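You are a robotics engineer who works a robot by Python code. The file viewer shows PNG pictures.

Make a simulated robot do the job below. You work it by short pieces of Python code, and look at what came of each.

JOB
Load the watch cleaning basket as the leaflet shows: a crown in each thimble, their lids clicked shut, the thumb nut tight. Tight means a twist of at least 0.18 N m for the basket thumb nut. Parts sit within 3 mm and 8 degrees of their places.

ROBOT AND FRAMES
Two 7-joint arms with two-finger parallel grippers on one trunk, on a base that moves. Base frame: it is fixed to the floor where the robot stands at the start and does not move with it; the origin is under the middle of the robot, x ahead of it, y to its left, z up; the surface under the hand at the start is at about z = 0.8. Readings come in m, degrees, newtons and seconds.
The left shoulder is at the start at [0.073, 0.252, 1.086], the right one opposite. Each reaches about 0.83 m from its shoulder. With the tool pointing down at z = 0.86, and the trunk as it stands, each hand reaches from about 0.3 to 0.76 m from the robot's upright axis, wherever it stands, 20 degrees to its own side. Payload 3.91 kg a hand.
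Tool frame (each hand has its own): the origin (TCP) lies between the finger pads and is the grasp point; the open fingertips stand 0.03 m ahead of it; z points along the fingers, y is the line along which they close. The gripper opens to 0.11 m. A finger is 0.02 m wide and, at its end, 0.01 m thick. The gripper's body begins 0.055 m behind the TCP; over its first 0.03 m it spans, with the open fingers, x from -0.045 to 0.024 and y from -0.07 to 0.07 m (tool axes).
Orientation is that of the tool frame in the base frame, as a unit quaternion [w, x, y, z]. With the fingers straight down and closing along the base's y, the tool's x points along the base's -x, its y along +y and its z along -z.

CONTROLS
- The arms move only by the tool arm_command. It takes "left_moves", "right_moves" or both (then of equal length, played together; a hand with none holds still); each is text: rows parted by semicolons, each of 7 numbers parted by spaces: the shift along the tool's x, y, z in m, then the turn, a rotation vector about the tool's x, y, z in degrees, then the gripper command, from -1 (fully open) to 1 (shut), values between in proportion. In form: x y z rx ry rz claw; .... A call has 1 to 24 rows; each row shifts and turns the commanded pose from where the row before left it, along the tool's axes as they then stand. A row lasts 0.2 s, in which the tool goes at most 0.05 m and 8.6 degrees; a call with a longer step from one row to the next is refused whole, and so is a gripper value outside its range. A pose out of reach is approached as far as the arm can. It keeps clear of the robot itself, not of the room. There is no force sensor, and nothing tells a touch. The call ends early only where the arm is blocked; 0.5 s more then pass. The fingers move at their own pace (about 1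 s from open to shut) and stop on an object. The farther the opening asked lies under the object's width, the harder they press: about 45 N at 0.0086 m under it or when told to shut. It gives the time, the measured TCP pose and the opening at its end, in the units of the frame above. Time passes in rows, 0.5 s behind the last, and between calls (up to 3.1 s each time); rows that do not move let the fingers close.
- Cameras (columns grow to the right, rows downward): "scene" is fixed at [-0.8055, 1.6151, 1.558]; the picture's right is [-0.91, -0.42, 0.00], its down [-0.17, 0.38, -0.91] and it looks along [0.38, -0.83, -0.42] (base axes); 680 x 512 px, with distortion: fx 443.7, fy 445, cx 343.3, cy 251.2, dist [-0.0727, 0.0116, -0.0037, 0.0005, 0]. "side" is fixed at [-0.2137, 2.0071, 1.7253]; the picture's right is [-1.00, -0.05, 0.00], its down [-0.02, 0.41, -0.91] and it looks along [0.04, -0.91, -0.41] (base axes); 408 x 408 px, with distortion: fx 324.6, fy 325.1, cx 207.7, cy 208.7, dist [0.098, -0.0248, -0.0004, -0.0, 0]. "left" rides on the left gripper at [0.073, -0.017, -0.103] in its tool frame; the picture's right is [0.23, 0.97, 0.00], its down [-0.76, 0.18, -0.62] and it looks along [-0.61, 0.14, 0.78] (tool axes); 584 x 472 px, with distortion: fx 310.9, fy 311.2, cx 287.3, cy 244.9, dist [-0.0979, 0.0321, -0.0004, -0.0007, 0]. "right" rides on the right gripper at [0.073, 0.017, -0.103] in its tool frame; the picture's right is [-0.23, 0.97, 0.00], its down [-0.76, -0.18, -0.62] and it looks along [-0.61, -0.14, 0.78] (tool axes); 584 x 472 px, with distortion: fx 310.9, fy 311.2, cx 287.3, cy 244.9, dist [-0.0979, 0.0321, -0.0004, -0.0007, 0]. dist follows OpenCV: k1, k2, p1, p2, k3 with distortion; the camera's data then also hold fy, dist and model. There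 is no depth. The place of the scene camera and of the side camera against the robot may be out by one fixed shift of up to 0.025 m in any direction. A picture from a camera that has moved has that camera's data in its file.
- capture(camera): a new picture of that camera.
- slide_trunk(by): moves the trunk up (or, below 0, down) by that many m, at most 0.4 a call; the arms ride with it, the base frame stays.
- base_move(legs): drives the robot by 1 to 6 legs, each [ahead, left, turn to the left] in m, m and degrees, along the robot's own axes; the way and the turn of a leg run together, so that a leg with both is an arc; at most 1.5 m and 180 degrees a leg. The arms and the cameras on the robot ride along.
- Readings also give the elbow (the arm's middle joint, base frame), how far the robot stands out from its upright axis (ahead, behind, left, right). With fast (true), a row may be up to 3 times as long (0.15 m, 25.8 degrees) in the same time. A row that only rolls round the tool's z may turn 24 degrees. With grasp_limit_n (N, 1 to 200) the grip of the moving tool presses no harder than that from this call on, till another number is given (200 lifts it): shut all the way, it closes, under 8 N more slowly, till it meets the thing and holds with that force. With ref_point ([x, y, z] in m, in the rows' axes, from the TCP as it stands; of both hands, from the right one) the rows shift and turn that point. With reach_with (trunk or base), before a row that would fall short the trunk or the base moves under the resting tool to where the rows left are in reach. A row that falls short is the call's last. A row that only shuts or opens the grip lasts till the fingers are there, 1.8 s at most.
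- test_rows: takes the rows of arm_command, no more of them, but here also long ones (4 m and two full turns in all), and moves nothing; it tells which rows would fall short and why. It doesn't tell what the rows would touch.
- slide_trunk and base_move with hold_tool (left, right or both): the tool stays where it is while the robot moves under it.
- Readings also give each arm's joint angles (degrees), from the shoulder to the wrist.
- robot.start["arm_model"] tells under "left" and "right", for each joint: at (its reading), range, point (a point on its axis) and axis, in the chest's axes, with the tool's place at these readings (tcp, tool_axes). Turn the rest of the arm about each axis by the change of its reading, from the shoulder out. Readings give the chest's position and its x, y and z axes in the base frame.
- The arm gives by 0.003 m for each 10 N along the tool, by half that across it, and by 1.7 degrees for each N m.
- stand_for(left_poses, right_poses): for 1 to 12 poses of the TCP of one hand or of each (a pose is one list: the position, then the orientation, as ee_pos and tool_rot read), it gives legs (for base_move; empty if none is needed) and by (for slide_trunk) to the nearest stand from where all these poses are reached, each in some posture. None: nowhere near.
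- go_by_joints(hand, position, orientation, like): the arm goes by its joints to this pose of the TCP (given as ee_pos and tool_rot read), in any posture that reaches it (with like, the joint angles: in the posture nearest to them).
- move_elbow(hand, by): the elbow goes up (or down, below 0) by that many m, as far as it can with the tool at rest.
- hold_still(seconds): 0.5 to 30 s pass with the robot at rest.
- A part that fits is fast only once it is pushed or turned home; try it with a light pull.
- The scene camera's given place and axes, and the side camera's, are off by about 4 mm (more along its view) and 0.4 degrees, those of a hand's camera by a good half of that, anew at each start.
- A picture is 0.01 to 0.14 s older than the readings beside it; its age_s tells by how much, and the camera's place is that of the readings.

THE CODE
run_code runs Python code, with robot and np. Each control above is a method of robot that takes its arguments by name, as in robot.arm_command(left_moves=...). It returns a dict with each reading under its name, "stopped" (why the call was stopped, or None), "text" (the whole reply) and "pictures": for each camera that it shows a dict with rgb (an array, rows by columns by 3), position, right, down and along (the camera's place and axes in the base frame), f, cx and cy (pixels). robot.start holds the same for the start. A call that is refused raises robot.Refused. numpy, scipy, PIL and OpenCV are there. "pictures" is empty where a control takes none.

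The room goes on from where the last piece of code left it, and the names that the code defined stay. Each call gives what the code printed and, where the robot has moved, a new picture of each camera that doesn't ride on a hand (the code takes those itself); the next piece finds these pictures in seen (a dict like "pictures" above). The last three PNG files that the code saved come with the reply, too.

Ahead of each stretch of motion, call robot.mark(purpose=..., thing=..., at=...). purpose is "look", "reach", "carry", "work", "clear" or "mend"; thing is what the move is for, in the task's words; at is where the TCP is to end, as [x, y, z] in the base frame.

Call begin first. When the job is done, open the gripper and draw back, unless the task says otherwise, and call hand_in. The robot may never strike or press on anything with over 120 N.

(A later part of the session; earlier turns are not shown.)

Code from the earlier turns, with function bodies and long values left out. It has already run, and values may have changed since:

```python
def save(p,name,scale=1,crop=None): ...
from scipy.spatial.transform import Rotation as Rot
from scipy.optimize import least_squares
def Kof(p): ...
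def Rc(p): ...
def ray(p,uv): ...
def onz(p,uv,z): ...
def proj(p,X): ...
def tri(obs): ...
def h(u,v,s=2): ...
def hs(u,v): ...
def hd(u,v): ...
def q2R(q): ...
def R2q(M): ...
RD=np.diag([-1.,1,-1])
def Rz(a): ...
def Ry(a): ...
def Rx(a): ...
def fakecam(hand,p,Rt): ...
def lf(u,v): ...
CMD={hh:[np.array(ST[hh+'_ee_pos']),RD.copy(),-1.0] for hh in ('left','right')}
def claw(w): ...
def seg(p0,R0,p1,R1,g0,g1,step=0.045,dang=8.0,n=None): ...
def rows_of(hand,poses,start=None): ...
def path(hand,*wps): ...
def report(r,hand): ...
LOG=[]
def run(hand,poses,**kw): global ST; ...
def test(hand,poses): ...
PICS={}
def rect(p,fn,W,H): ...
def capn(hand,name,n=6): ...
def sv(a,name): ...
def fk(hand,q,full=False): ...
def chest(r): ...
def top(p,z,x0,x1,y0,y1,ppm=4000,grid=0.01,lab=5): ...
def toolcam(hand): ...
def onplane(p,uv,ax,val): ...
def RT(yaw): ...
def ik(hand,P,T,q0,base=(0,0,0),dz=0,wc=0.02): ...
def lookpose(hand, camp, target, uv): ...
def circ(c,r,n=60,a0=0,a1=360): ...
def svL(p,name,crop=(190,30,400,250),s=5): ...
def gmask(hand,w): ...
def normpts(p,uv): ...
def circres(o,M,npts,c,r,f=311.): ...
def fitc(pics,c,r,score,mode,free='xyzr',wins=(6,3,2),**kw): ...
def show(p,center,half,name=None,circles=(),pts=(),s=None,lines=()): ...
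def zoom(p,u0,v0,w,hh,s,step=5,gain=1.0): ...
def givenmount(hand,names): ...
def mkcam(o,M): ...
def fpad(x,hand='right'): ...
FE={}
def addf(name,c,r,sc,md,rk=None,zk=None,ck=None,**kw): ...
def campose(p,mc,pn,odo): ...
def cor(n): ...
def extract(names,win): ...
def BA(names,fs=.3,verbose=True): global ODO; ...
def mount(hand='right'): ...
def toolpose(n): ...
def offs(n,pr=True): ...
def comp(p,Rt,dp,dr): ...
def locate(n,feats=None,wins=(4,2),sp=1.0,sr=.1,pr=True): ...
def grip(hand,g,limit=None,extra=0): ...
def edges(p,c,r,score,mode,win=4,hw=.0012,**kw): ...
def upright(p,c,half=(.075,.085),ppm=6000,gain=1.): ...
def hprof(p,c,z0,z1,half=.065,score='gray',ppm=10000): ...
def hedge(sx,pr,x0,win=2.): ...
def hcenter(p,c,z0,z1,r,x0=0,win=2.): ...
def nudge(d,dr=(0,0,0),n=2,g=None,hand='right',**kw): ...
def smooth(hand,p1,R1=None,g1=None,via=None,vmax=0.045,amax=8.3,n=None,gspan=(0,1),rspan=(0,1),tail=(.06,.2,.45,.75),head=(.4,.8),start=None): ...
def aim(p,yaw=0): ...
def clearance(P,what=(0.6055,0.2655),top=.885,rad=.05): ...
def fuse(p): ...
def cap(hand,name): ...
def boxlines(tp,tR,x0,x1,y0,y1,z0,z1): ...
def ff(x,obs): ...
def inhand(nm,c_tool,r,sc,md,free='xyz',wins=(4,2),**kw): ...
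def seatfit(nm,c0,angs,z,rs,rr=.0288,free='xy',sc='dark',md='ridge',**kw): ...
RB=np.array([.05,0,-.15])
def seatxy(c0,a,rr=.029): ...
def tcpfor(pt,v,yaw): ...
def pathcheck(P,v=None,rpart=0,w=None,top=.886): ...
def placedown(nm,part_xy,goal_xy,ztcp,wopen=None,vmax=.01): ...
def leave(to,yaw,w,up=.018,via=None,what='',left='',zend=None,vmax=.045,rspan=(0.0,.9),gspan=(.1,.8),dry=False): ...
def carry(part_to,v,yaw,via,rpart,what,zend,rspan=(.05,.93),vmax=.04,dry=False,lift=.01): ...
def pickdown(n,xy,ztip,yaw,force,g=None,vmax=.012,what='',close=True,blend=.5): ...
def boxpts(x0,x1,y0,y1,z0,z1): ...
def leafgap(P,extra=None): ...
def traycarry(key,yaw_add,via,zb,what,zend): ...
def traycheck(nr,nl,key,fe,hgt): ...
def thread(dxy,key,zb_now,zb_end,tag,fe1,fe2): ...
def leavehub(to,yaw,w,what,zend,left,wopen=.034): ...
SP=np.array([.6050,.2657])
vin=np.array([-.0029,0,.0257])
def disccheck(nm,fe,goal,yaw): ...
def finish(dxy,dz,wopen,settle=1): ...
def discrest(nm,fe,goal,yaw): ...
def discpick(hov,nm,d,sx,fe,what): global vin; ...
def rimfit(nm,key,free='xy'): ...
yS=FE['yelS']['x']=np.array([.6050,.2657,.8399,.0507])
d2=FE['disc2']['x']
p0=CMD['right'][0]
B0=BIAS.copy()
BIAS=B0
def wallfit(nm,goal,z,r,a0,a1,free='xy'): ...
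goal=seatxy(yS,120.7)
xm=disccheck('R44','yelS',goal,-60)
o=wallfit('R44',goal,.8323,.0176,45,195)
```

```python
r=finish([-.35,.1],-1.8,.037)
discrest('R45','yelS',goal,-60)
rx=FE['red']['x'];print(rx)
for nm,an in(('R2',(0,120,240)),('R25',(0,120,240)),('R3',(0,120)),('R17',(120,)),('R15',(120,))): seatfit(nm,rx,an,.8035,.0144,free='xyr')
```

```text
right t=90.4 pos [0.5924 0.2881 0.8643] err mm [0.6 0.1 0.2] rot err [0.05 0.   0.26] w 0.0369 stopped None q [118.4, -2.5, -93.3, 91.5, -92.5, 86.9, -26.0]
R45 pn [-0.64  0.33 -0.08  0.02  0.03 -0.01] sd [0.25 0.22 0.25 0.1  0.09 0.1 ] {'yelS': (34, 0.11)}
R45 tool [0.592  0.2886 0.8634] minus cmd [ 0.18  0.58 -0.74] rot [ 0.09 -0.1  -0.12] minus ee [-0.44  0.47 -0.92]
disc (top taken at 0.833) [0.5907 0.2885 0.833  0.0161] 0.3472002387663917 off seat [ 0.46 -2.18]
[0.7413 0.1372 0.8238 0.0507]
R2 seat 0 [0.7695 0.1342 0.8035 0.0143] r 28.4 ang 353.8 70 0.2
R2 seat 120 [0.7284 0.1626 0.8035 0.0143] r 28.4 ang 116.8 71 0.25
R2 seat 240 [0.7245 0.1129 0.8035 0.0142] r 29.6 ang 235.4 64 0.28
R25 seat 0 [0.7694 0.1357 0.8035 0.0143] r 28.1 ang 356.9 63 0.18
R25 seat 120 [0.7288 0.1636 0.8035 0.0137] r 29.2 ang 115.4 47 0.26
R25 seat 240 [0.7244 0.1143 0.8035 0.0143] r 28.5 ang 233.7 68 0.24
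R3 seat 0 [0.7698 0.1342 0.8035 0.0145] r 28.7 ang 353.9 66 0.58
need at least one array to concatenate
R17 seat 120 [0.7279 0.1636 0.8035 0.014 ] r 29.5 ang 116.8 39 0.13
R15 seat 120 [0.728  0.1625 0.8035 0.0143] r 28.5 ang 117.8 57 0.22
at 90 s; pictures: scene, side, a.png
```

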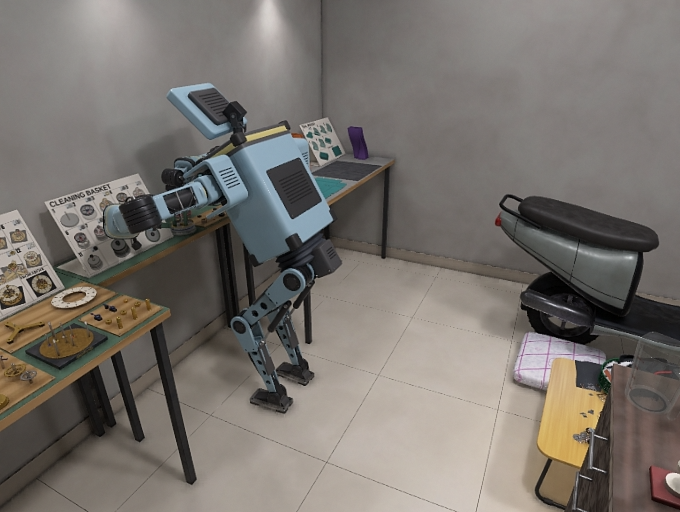

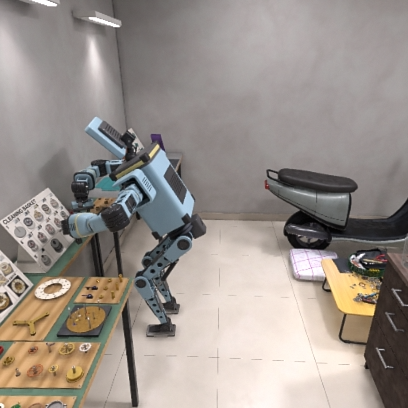

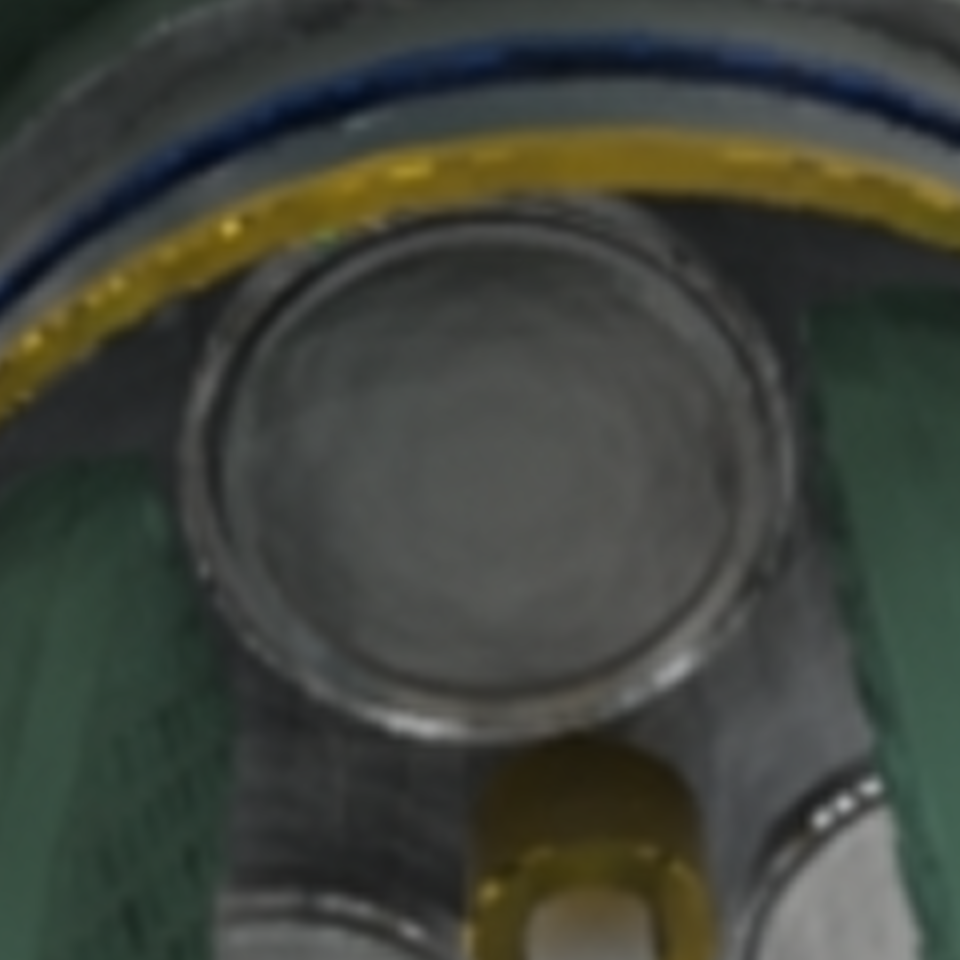

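```python
p,Rm,g=CMD['right'];ph,Rh=aim([rx[0],rx[1],.878],-4.6)
P0=[(p+[0,0,.006],Rm,g),(p+[0,0,.022],Rm,g),(p+[-.001,.001,.046],Rm,g)]
P=P0+smooth('right',ph,Rh,claw(.032),via=[[.592,.28,.96],[.66,.18,.955],[.74,.14,.93]],start=P0[-1],head=(.8,),vmax=.035,rspan=(0,.9),gspan=(.2,.8))
pathcheck(P);leafgap(P);print([q[0].round(3).tolist() for q in P])
robot.mark(purpose='reach',thing='red tray',at=[.741,.137,.84])
r=run('right',P)
capn('right','R46',3);capn('left','L46',4);locate('R46','red redhub scr1 grn grnhub');save(PICS['R46'],'R46.png',2.5,(0,0,584,340))
sv(upright(cor('L46'),[SP[0],SP[1],.84],(.065,.03),12000,1.3)[0],'b.png')
ss=seatfit('R46',rx,(-4.6,115.4,235.4),.8045,.0147,free='xyr',sc='gray');ss=seatfit('R46',rx,(-4.6,115.4,235.4),.8032,.0143,free='xyr')
```

```text
rows 14 least gap to spindle mm 17.1
least gap to leaflet mm 18.4
[[0.592, 0.288, 0.87], [0.592, 0.288, 0.886], [0.591, 0.289, 0.91], [0.597, 0.277, 0.93], [0.614, 0.254, 0.942], [0.634, 0.23, 0.945], [0.655, 0.208, 0.944], [0.677, 0.186, 0.939], [0.7, 0.167, 0.93], [0.722, 0.15, 0.916], [0.735, 0.141, 0.899], [0.74, 0.137, 0.886], [0.741, 0.137, 0.88], [0.741, 0.137, 0.878]]
right t=93.5 pos [0.7413 0.1371 0.8775] err mm [ 0.5  0.6 -1. ] rot err [-0.29  0.01 -0.02] w 0.0331 stopped None q [117.9, 16.0, -89.2, 80.6, -92.7, 89.9, -110.9]
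R46 pn [-0.76  0.02  0.31  0.02  0.01  0.02] sd [0.23 0.14 0.19 0.04 0.09 0.03] {'red': (55, 0.18), 'redhub': (24, 0.14), 'grn': (35, 0.6)}
R46 tool [0.7404 0.1367 0.8776] minus cmd [-0.33  0.19 -0.89] rot [-0.14  0.02  0.01] minus ee [-0.86 -0.38  0.11]
R46 seat -4.6 [0.7701 0.1343 0.8045 0.0145] r 28.9 ang 354.3 39 0.39
R46 seat 115.4 [0.7279 0.1634 0.8045 0.0155] r 29.3 ang 117.1 69 0.3
R46 seat 235.4 [0.7252 0.1128 0.8045 0.014 ] r 29.2 ang 236.6 61 0.27
R46 seat -4.6 [0.7693 0.1353 0.8032 0.0144] r 28.1 ang 356.0 39 0.22
R46 seat 115.4 [0.7283 0.1634 0.8032 0.0142] r 29.2 ang 116.3 72 0.2
R46 seat 235.4 [0.7243 0.1139 0.8032 0.0143] r 28.8 ang 234.1 57 0.32
at 94 s; pictures: scene, side, R46.png, b.png
```

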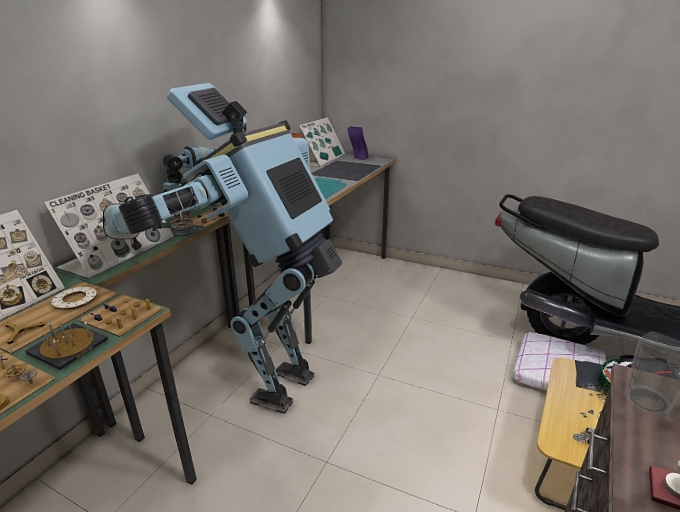

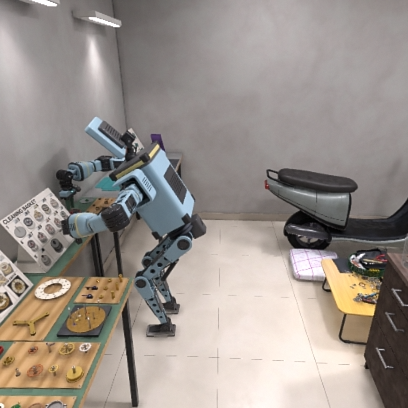

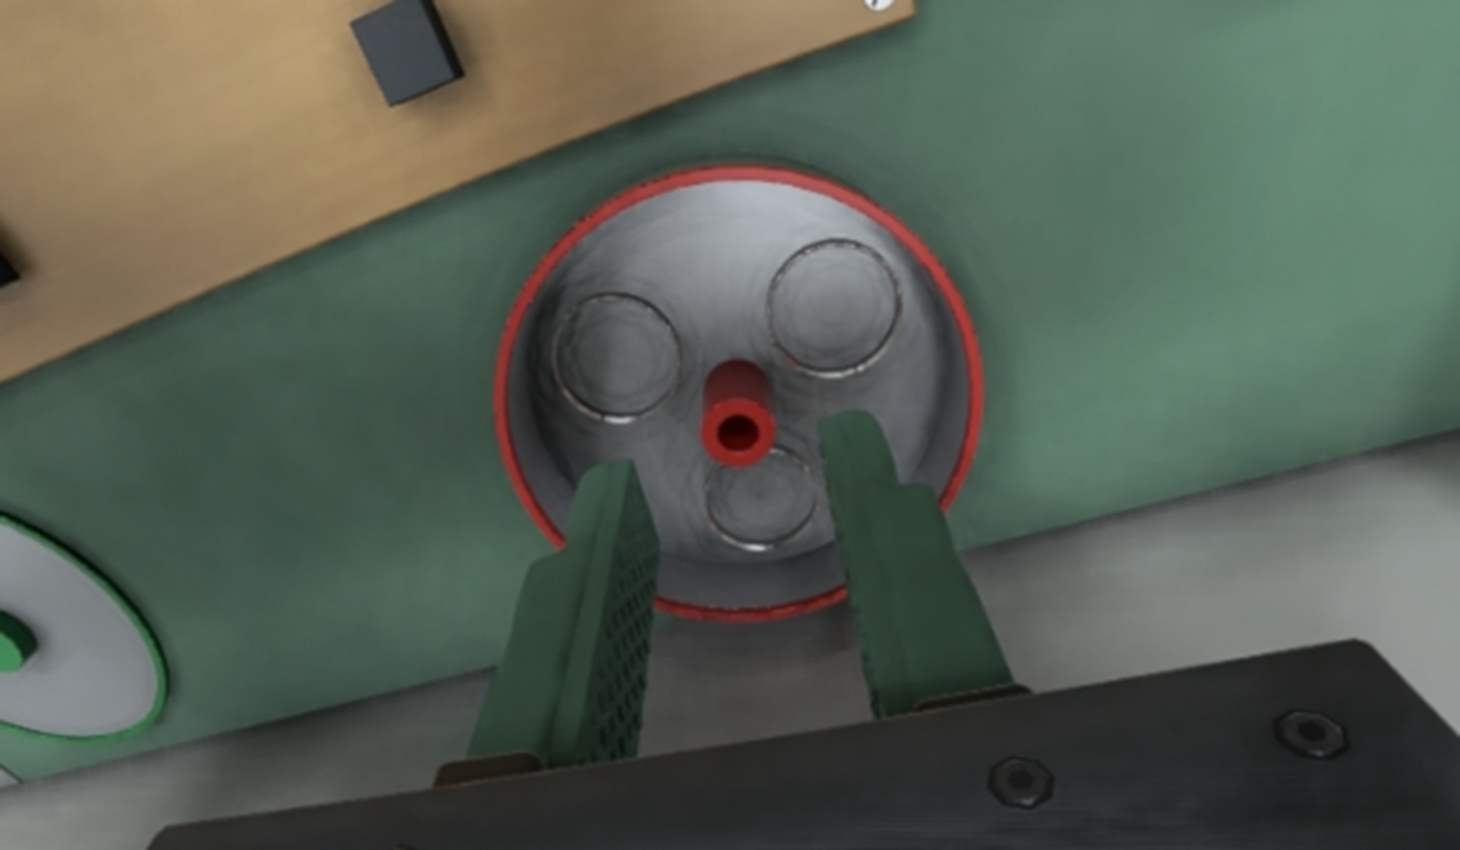

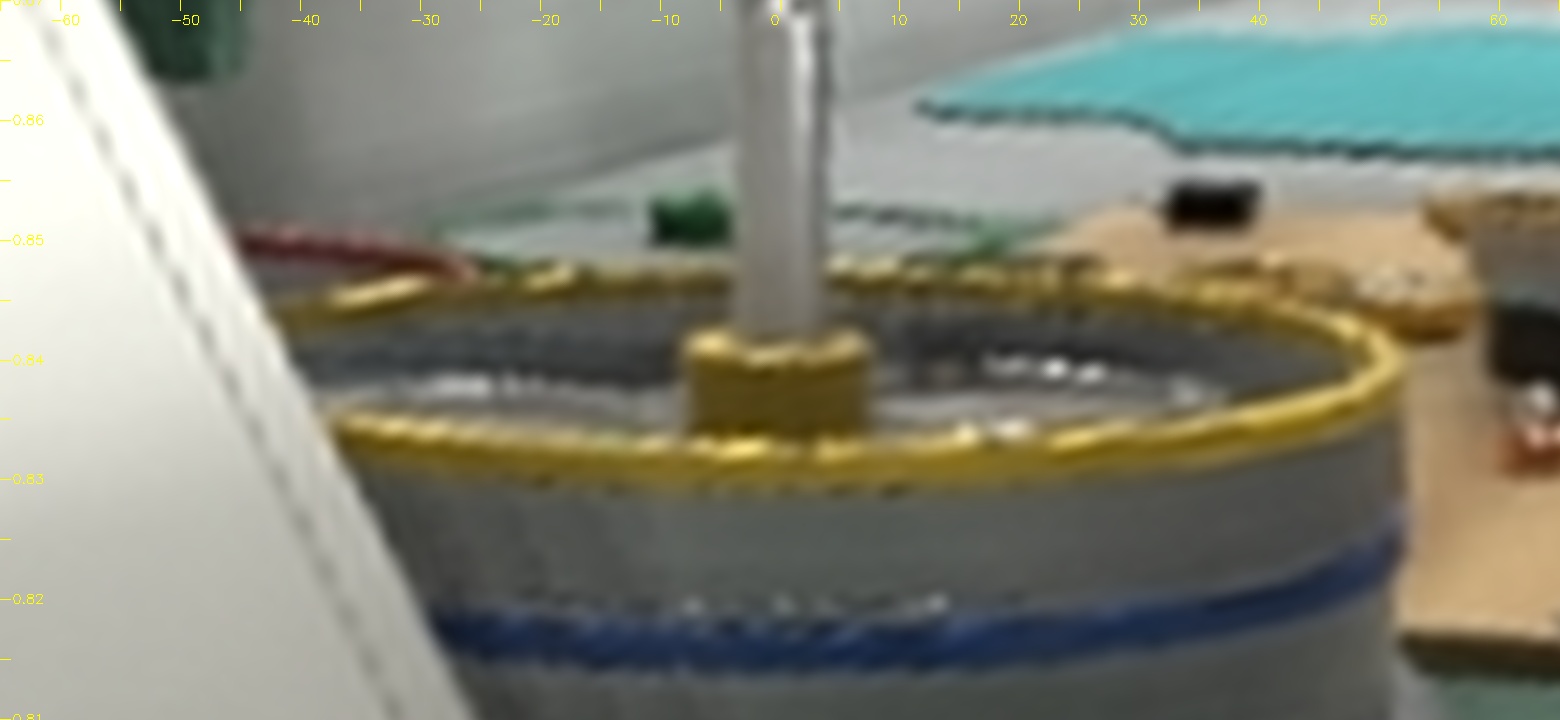

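```python
locate('R46','red redhub grnhub')
r=pickdown('R46',rx[:2],0.8095,-4.6,20,g=claw(.028),what='red tray')
capn('right','R47',3);locate('R47','red grn',sp=1);x,vin,_=inhand('R47',[0,0,.015],.0507,'red','band');tpick,Rpick=toolpose('R47')
Rpick=PICS['R47']['eeR'];assert abs(r['right_width']-.0145)<.002
p0=CMD['right'][0]
r=traycarry('red',4.7,[p0+[0,0,.15],[.62,.25,.97]],.8905,'red tray',.88)
bot,tilt,so,e=traycheck('R48','L48','red','grn scr0 thim0 thim1 lid0 grnhub',.024);save(PICS['R48'],'R48.png',2.5,(0,0,584,340))
```

```text
R46 pn [-0.86  0.13  0.25 -0.01 -0.03 -0.  ] sd [0.24 0.28 0.19 0.09 0.09 0.1 ] {'red': (55, 0.18), 'redhub': (24, 0.14)}
R46 tool [0.7404 0.1367 0.8776] minus cmd [-0.36  0.22 -0.89] rot [-0.17 -0.01 -0.02] minus ee [-0.9  -0.35  0.11]
right t=96.1 pos [0.7425 0.1383 0.8383] err mm [ 1.3  1.5 -1.1] rot err [ 0.06  0.1  -0.07] w 0.0145 stopped None q [114.4, 15.6, -90.8, 79.2, -95.3, 86.4, -111.7]
R47 pn [-0.39 -0.63 -0.62  0.09  0.06  0.05] sd [0.17 0.11 0.15 0.04 0.09 0.02] {'red': (51, 0.12), 'grn': (20, 0.34)}
R47 tool [0.7418 0.1371 0.8377] minus cmd [ 0.57  0.33 -1.71] rot [0.09 0.2  0.12] minus ee [-0.74 -1.19 -0.61]
R47 part [0.7413 0.1372 0.8238 0.0507] pts 51 rms 0.18 in tool mm [ 0.45  0.06 13.92]
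height over spindle when near [0.033 0.026 0.016 0.01  0.007 0.005]
least gap to leaflet mm 27.8
[[0.741, 0.137, 0.847], [0.74, 0.137, 0.866], [0.735, 0.142, 0.896], [0.724, 0.153, 0.923], [0.707, 0.169, 0.943], [0.686, 0.188, 0.955], [0.664, 0.209, 0.959], [0.641, 0.23, 0.956], [0.623, 0.247, 0.948], [0.612, 0.258, 0.939], [0.607, 0.263, 0.932], [0.605, 0.264, 0.929], [0.605, 0.265, 0.928]]
right t=99.1 pos [0.6046 0.264  0.9285] err mm [-0.3 -0.6  0.3] rot err [ 0.2  -0.1  -0.33] w 0.0 stopped None q [122.9, 1.7, -86.8, 93.7, -87.5, 92.8, -87.8]
R48 pn [ 0.71  0.39 -0.45  0.03 -0.05  0.04] sd [0.26 0.17 0.27 0.05 0.06 0.02] {'grn': (20, 0.15), 'scr0': (24, 0.03), 'thim0': (36, 0.05), 'thim1': (35, 0.11), 'lid0': (36, 0.06), 'grnhub': (24, 0.25)}
R48 tool [0.6055 0.2644 0.9278] minus cmd [ 0.6  -0.27 -0.4 ] rot [ 0.29 -0.14 -0.3 ] minus ee [ 0.95  0.37 -0.71]
R48 part [0.6055 0.2653 0.8399 0.0507] pts 59 rms 0.12 in tool mm [-0.11  0.47 87.94]
tilt [ 0.21 -0.05  4.5 ] bottom [0.6055 0.2654 0.8159] minus spindle mm [ 0.55 -0.27]
side view: spindle -0.4 3.1 0.27 0.14 wall -0.35 52.55 0.09 2.22 rim 0.5 50.6 0.18 2.13 | side offset 0.05 right camera along the same -0.43
at 99 s; pictures: scene, side, b.png, R48.png
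```

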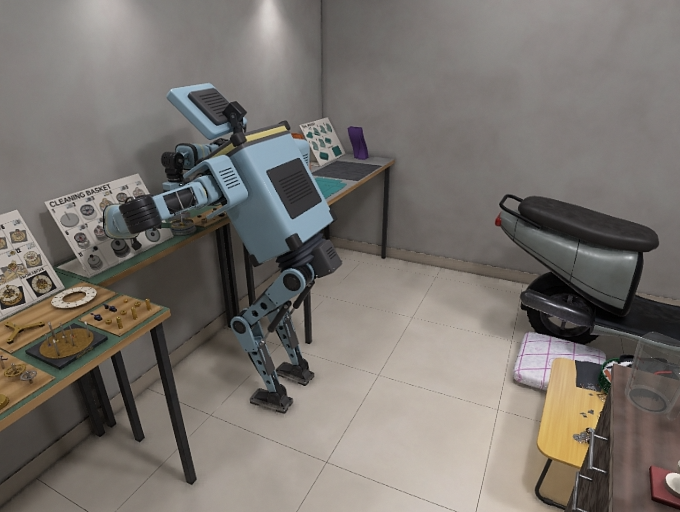

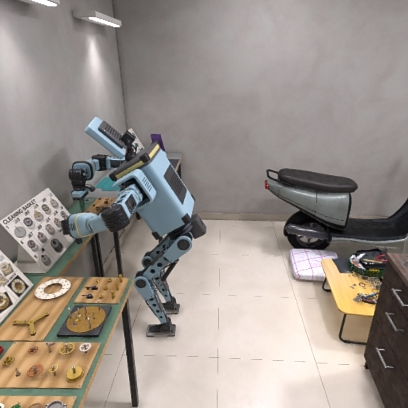

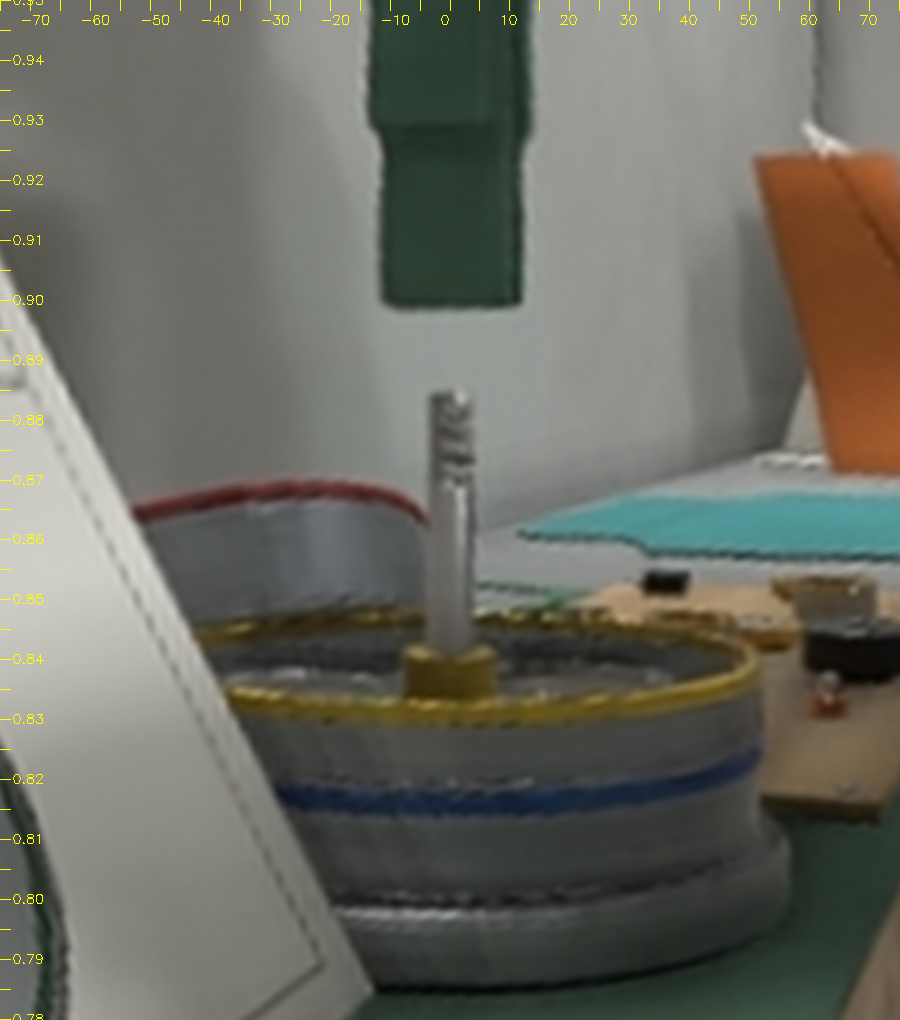

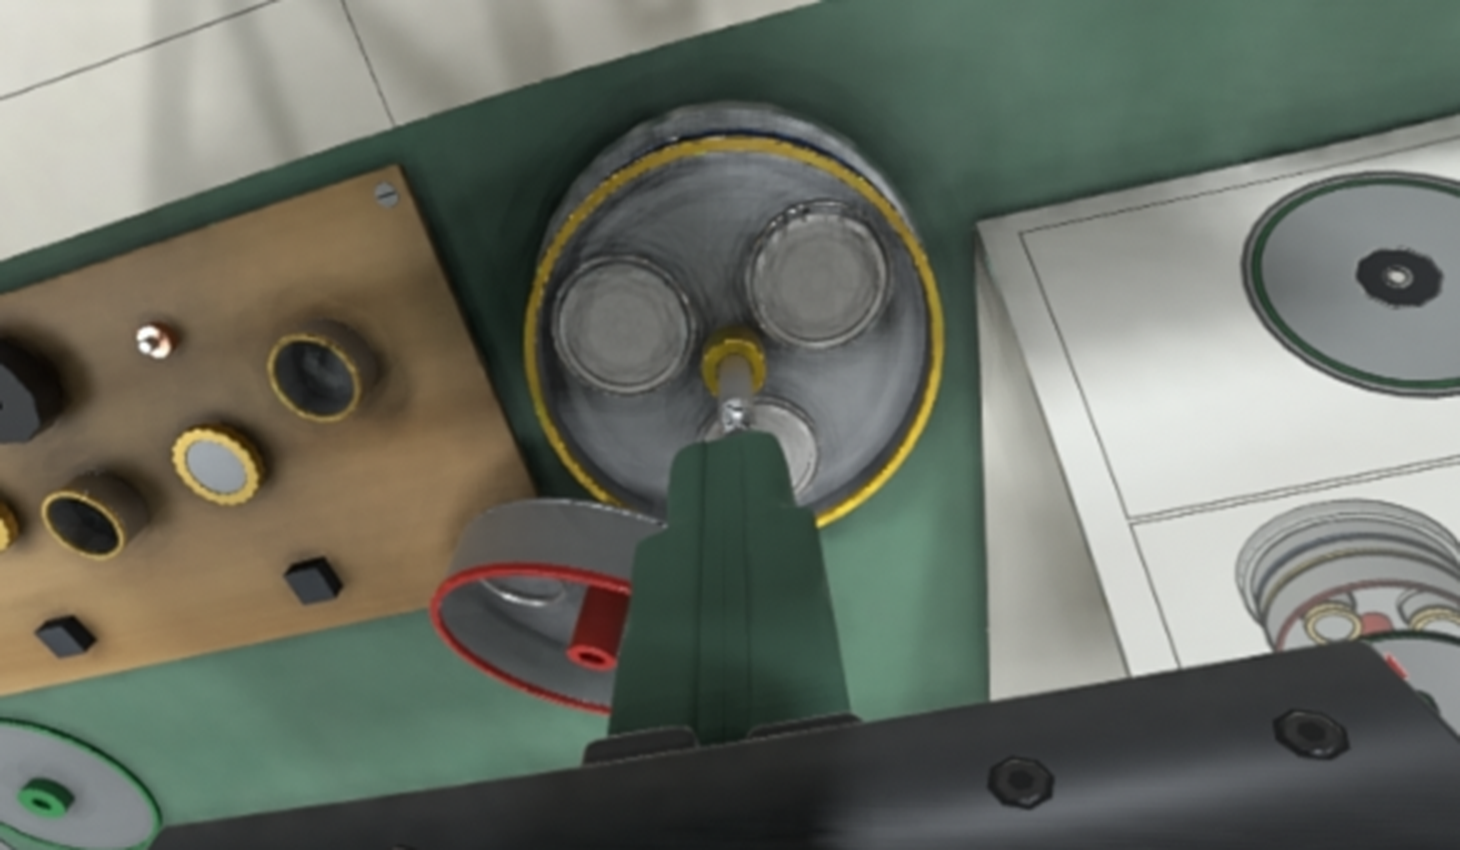

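```python
print(LOG[-1][2]['text']);print(LOG[-2][2]['text'])
capn('right','R49',4);capn('left','L49',4);locate('R49','grn scr0 thim0 thim1 lid0 grnhub')
sv(zoom(PICS['R49'],140,170,200,140,7,10),'a.png');sv(upright(cor('L49'),[.66,.2,.85],(.11,.06),6000)[0],'b.png')
D2=capn('side','D2',4);S2=capn('scene','S2',4);save(S2,'S2.png',10,(150,180,250,250))
```

```text
time_s: 99.1
left_ee_pos: [0.5393, 0.4838, 0.9218]
left_tool_rot: [0.434, 0.517, 0.652, -0.345]
left_width: 0.1101
left_joint angles: [90.0, 99.0, -80.8, 127.3, 158.1, -43.5, -95.1]
left_elbow: [0.2353, 0.7714, 1.1044]
right_ee_pos: [0.6046, 0.264, 0.9285]
right_tool_rot: [-0.001, 0.001, 1.0, 0.002]
right_width: 0.0
right_joint angles: [122.9, 1.7, -86.8, 93.7, -87.5, 92.8, -87.8]
right_elbow: [0.5878, -0.0427, 1.0983]
right joints allow a turn about the tool's z of: [260.0, -80.0]
trunk travel left (down, up): [-0.351, 0.164]
robot x, y, heading: [0.1777, 0.1936, 0.0]
stands out: [0.485, 0.306, 0.651, 0.311]
chest position: [0.237, 0.1885, 1.0968]
chest axes: [[0.8595, 0.0, -0.5111], [0.0, 1.0, 0.0], [0.5111, 0.0, 0.8595]]
time_s: 96.1
left_ee_pos: [0.5393, 0.4838, 0.9218]
left_tool_rot: [0.434, 0.517, 0.652, -0.345]
left_width: 0.1101
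left_joint angles: [90.0, 99.0, -80.9, 127.2, 158.1, -43.5, -95.2]
left_elbow: [0.2353, 0.7714, 1.1044]
right_ee_pos: [0.7425, 0.1383, 0.8383]
right_tool_rot: [-0.001, 0.04, 0.999, 0.001]
right_width: 0.0145
right_joint angles: [114.4, 15.6, -90.8, 79.2, -95.3, 86.4, -111.7]
right_elbow: [0.5807, -0.1227, 1.0459]
right joints allow a turn about the tool's z of: [280.0, -60.0]
trunk travel left (down, up): [-0.351, 0.164]
robot x, y, heading: [0.1777, 0.1936, 0.0]
stands out: [0.612, 0.306, 0.651, 0.378]
chest position: [0.2369, 0.1884, 1.0973]
chest axes: [[0.8599, 0.0, -0.5105], [0.0, 1.0, 0.0], [0.5105, 0.0, 0.8599]]
R49 pn [ 0.7   0.39 -0.43  0.04 -0.05  0.04] sd [0.26 0.17 0.27 0.05 0.06 0.02] {'grn': (19, 0.15), 'scr0': (24, 0.04), 'thim0': (36, 0.04), 'thim1': (35, 0.1), 'lid0': (36, 0.07), 'grnhub': (24, 0.26)}
R49 tool [0.6055 0.2644 0.9278] minus cmd [ 0.6  -0.26 -0.37] rot [ 0.3  -0.14 -0.3 ] minus ee [ 0.95  0.38 -0.68]
at 99 s; pictures: a.png, b.png, S2.png
```

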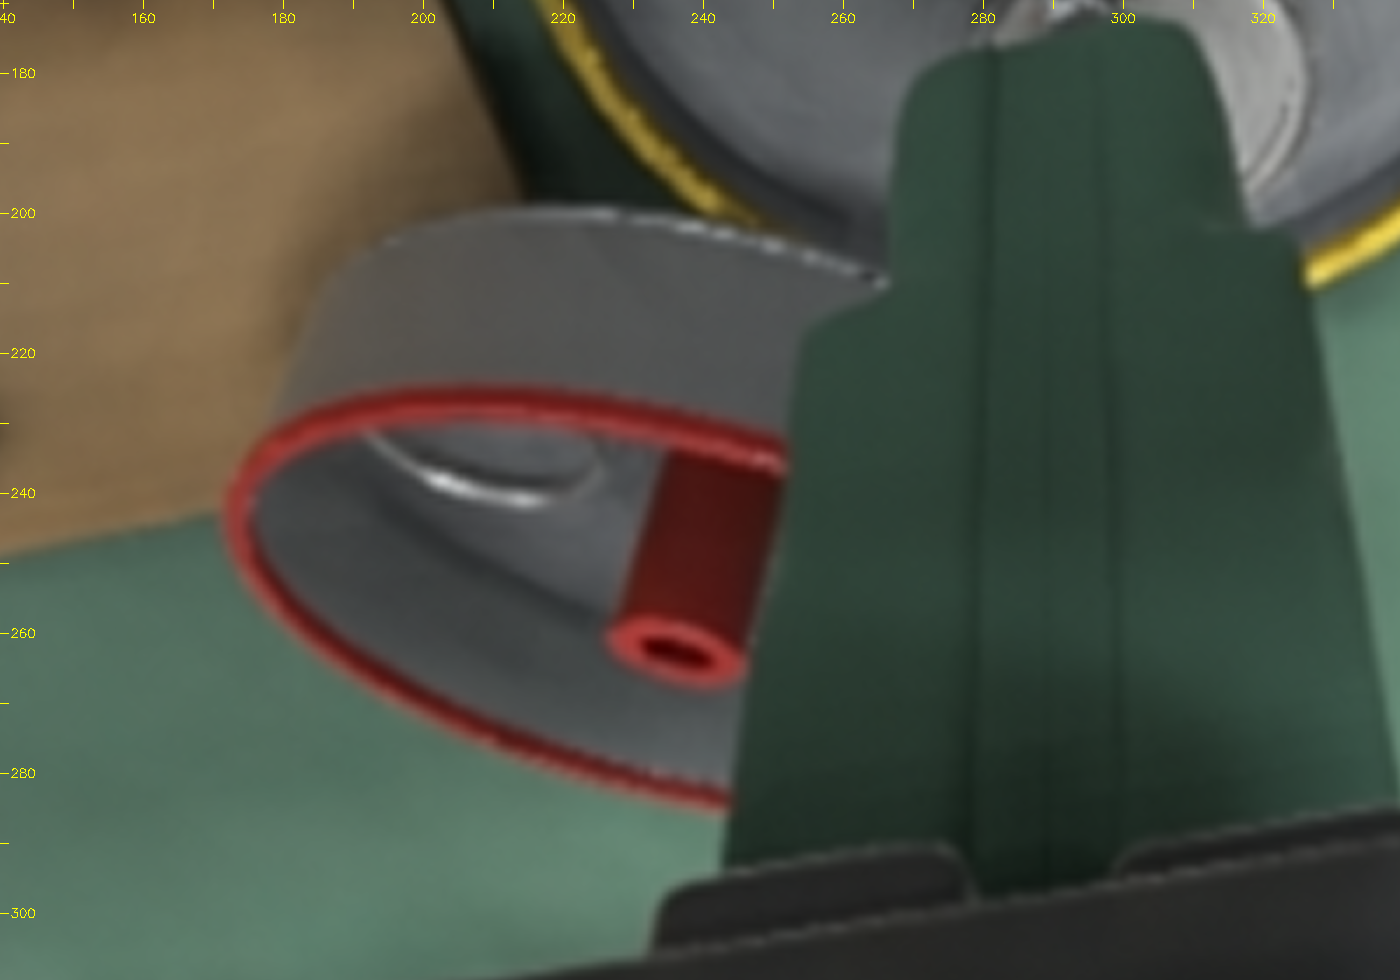

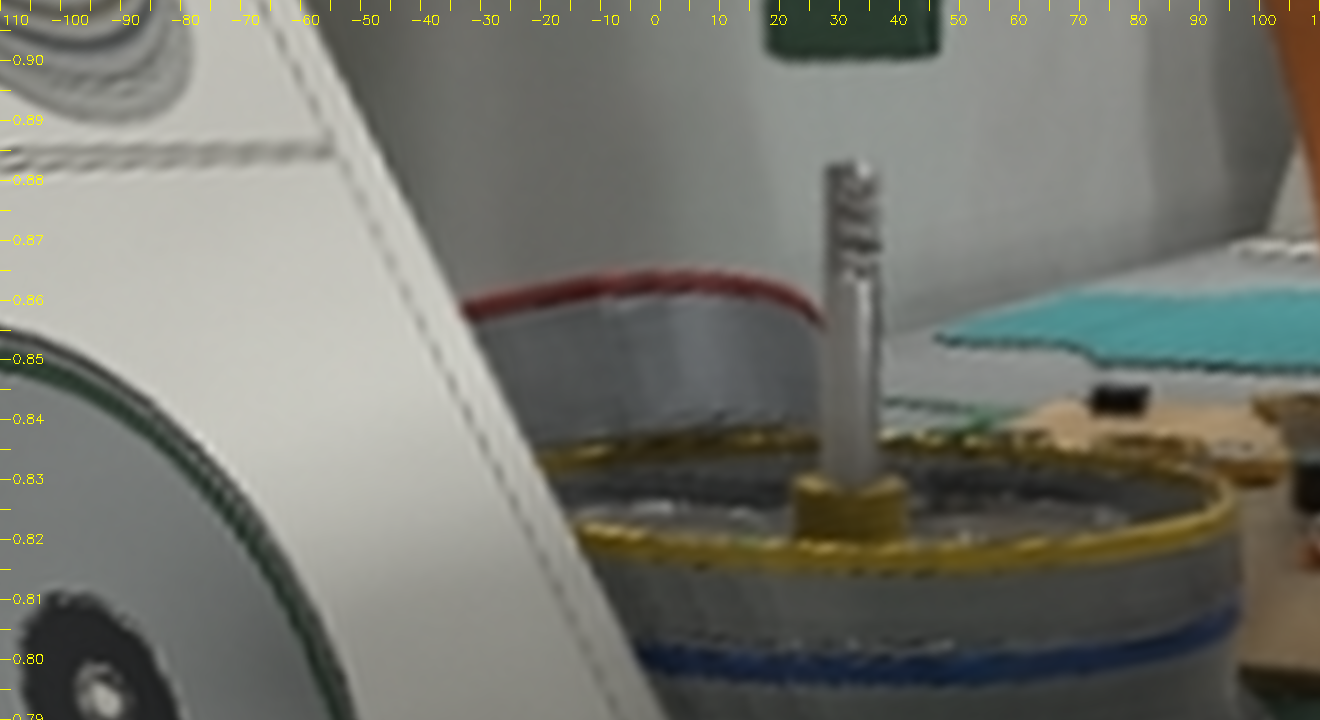

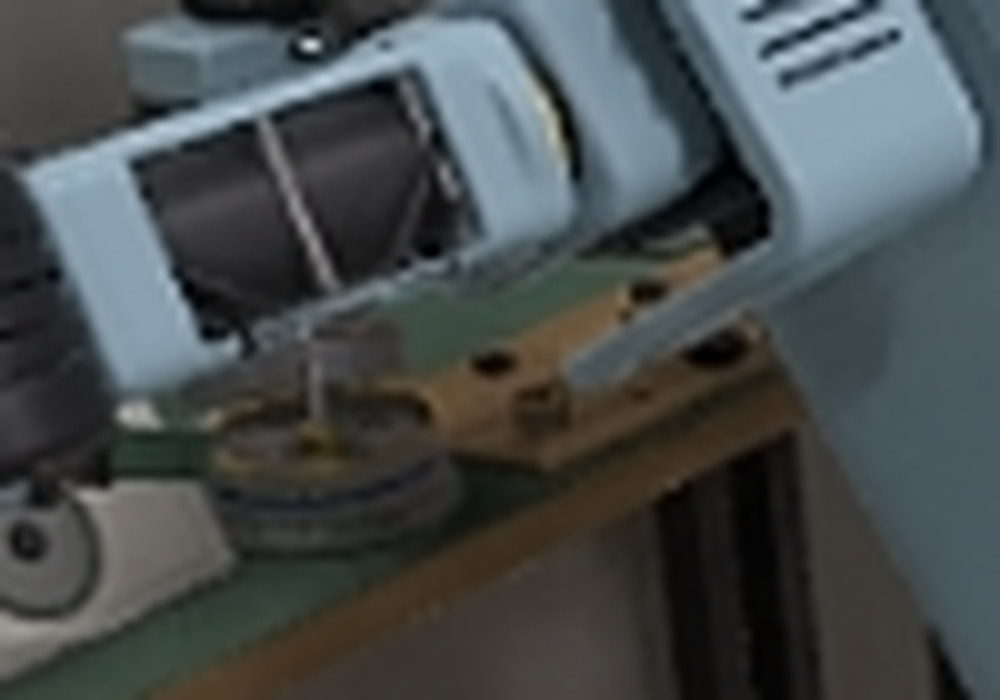

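```python
def frame(n):
    n=n/np.linalg.norm(n);a=np.cross([0,1,0],n);a/=np.linalg.norm(a);return np.stack([a,np.cross(n,a),n],1)
def nrm(ax,ay): return Rot.from_rotvec([ax,ay,0],degrees=True).apply([0,0,1])
def local(c,o,M):
    q=dict(c);q['position']=M.T@(c['position']-o)
    for k in('right','down','along'): q[k]=M.T@c[k]
    return q
def fittilt(cs,c0,tl,r,sc,md,wins=(8,4,2),extra=(),**kw):
    x=np.r_[np.array(c0)*1000,tl].astype(float)
    for w in wins:
        M=Rot.from_rotvec([x[3],x[4],0],degrees=True).as_matrix();o=x[:3]/1000
        F_=[(c,0.,r,sc,md,kw) for c in cs]+list(extra)
        E=[edges(local(c,o,M),np.array([0,0,z]),rr,s1,m1,win=w if rr>.02 else min(w,3),**k1) for c,z,rr,s1,m1,k1 in F_];N=[normpts(f_[0],e) for f_,e in zip(F_,E)]
        def f(v):
            M=Rot.from_rotvec([v[3],v[4],0],degrees=True).as_matrix();out=[]
            for (c,z,rr,*_),n in zip(F_,N):
                if len(n): q=local(c,v[:3]/1000,M);out.append(circres(q['position'],Rc(q),n,np.array([0,0,z]),rr))
            return np.concatenate(out)
        s=least_squares(f,x,loss='cauchy',f_scale=.4 if w<4 else 1.5);x=s.x
    M=Rot.from_rotvec([x[3],x[4],0],degrees=True).as_matrix();n=M[:,2]
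    print('centre',x[:3].round(2),'tilt %.2f toward %.1f'%(np.degrees(np.arccos(n[2])),np.degrees(np.arctan2(n[1],n[0]))),[len(e) for e in E],'rms',round(np.median(np.abs(s.fun))*1.48,2))
    return x[:3]/1000,M,E
def circ3(o,M,r,z=0,n=60,c=(0,0)): return circ([c[0],c[1],z],r,n)@M.T+o
c=cor('R49');cl=cor('L49')
# rough pose from hand-picked rim points
uvr=np.array([(173.7,241),(180,232.5),(192,228.3),(210,226.7),(230,229.3),(250,234.5),(178,254),(190,265.5),(210,275.3),(228,280.8),(242,284)]);N0=normpts(c,uvr)
def f0(v):
    M=Rot.from_rotvec([v[3],v[4],0],degrees=True).as_matrix();q=local(c,v[:3]/1000,M)
    return np.r_[circres(q['position'],Rc(q),N0,np.zeros(3),.0507),proj(c,v[:3]/1000+M[:,2]*.0008)[0]-[236.2,262.6]]
s0=least_squares(f0,[700,200,842,12,19]);print(s0.x,s0.fun.round(1))
oT,MT,E=fittilt([c,cl],s0.x[:3]/1000,s0.x[3:],.0507,'red','band',wins=(3,2))
bot=circ3(oT,MT,.051,-.0242,360);print('lowest',bot[bot[:,2].argmin()]);k=np.hypot(*(bot[:,:2]-SP).T).argmin();print('nearest to spindle',bot[k],np.hypot(*(bot[k,:2]-SP)))
sv(np.hstack([show(c,oT,75,s=6,lines=[circ3(oT,MT,.0507),bot,circ3(oT,MT,.008,.0008)]),show(cl,oT,75,s=6,lines=[circ3(oT,MT,.0507),bot])[::-1,::-1]]),'a.png')
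```

```text
[685.3269 200.679  842.2609  14.7984  19.996 ] [-0.3  0.2  0.1  0.4 -0.1 -0.4 -0.1  0.7  0.2 -0.3 -0.3 -0.1 -0.1]
centre [684.49 201.6  843.59] tilt 25.37 toward -36.6 [35, 24] rms 0.12
lowest [0.7134 0.1807 0.7999]
nearest to spindle [0.6408 0.2374 0.8435] 0.04566524644215865
at 99 s; pictures: a.png
```

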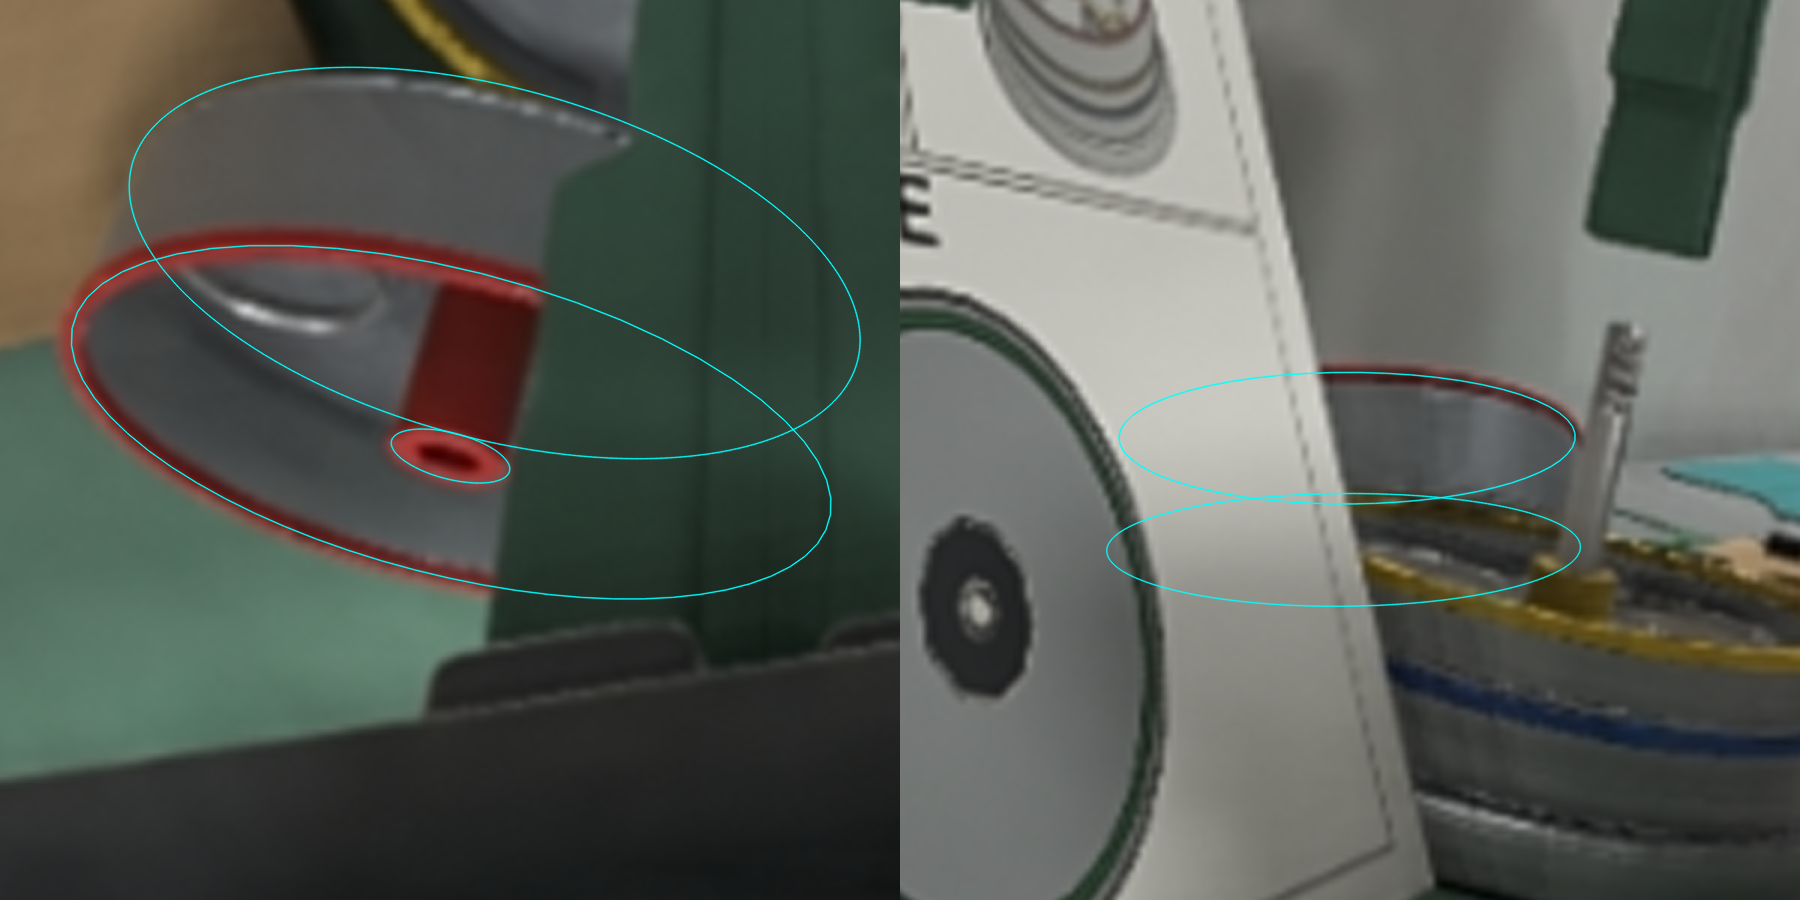

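```python
nT=MT[:,2];az=np.degrees(np.arctan2(nT[1],nT[0]));Rg=Rz(az)@Ry(13)@RD
hubpt=oT+nT*(.0008-.0065);pg=hubpt-Rg@np.array([0,0,.0215]);phov=pg-Rg[:,2]*.036;print(pg,phov,'wrist',phov-Rg[:,2]*.19)
ph,Rh=comp(phov,Rg,BIAS,RB)
P=smooth('right',ph,Rh,claw(.034),via=[[.66,.225,.935]],vmax=.025,gspan=(0,.6));pathcheck(P);leafgap(P);print([q[0].round(3).tolist() for q in P]);test('right',P)
robot.mark(purpose='mend',thing='red tray',at=pg.round(4).tolist())
r=run('right',P)
capn('right','R50',4);capn('left','L50',4);locate('R50','scr0 scr1 yelS thim0',wins=(4,3,2));save(PICS['R50'],'R50.png',2.5,(0,0,584,340))
oT,MT,E=fittilt([cor('R50')],oT,Rot.from_matrix(MT).as_rotvec(degrees=True)[:2],.0507,'red','band',wins=(4,2))
```

```text
[0.6864 0.2002 0.8594] [0.6929 0.1954 0.8945] wrist [0.7272 0.1699 1.0796]
rows 9 least gap to spindle mm 49.7
least gap to leaflet mm 39.2
[[0.612, 0.26, 0.929], [0.626, 0.25, 0.929], [0.642, 0.237, 0.927], [0.659, 0.224, 0.922], [0.674, 0.211, 0.913], [0.684, 0.203, 0.904], [0.689, 0.197, 0.899], [0.692, 0.195, 0.896], [0.692, 0.195, 0.895]]
every row is in reach
right t=101.1 pos [0.6932 0.1951 0.8944] err mm [ 0.8  0.4 -0.6] rot err [-0.06  0.09  0.18] w 0.0336 stopped None q [116.4, 11.9, -84.9, 80.2, -82.2, 90.2, -75.2]
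R50 pn [-1.33  1.21  0.01 -0.18 -0.14  0.19] sd [0.22 0.2  0.27 0.07 0.07 0.03] {'scr0': (24, 0.1), 'yelS': (19, 0.17), 'thim0': (36, 0.09)}
R50 tool [0.6926 0.196  0.8944] minus cmd [ 0.16  1.31 -0.55] rot [-0.12 -0.04  0.37] minus ee [-0.63  0.86  0.02]
centre [685.02 201.77 843.09] tilt 25.26 toward -36.4 [55] rms 0.17
at 101 s; pictures: scene, side, R50.png
```

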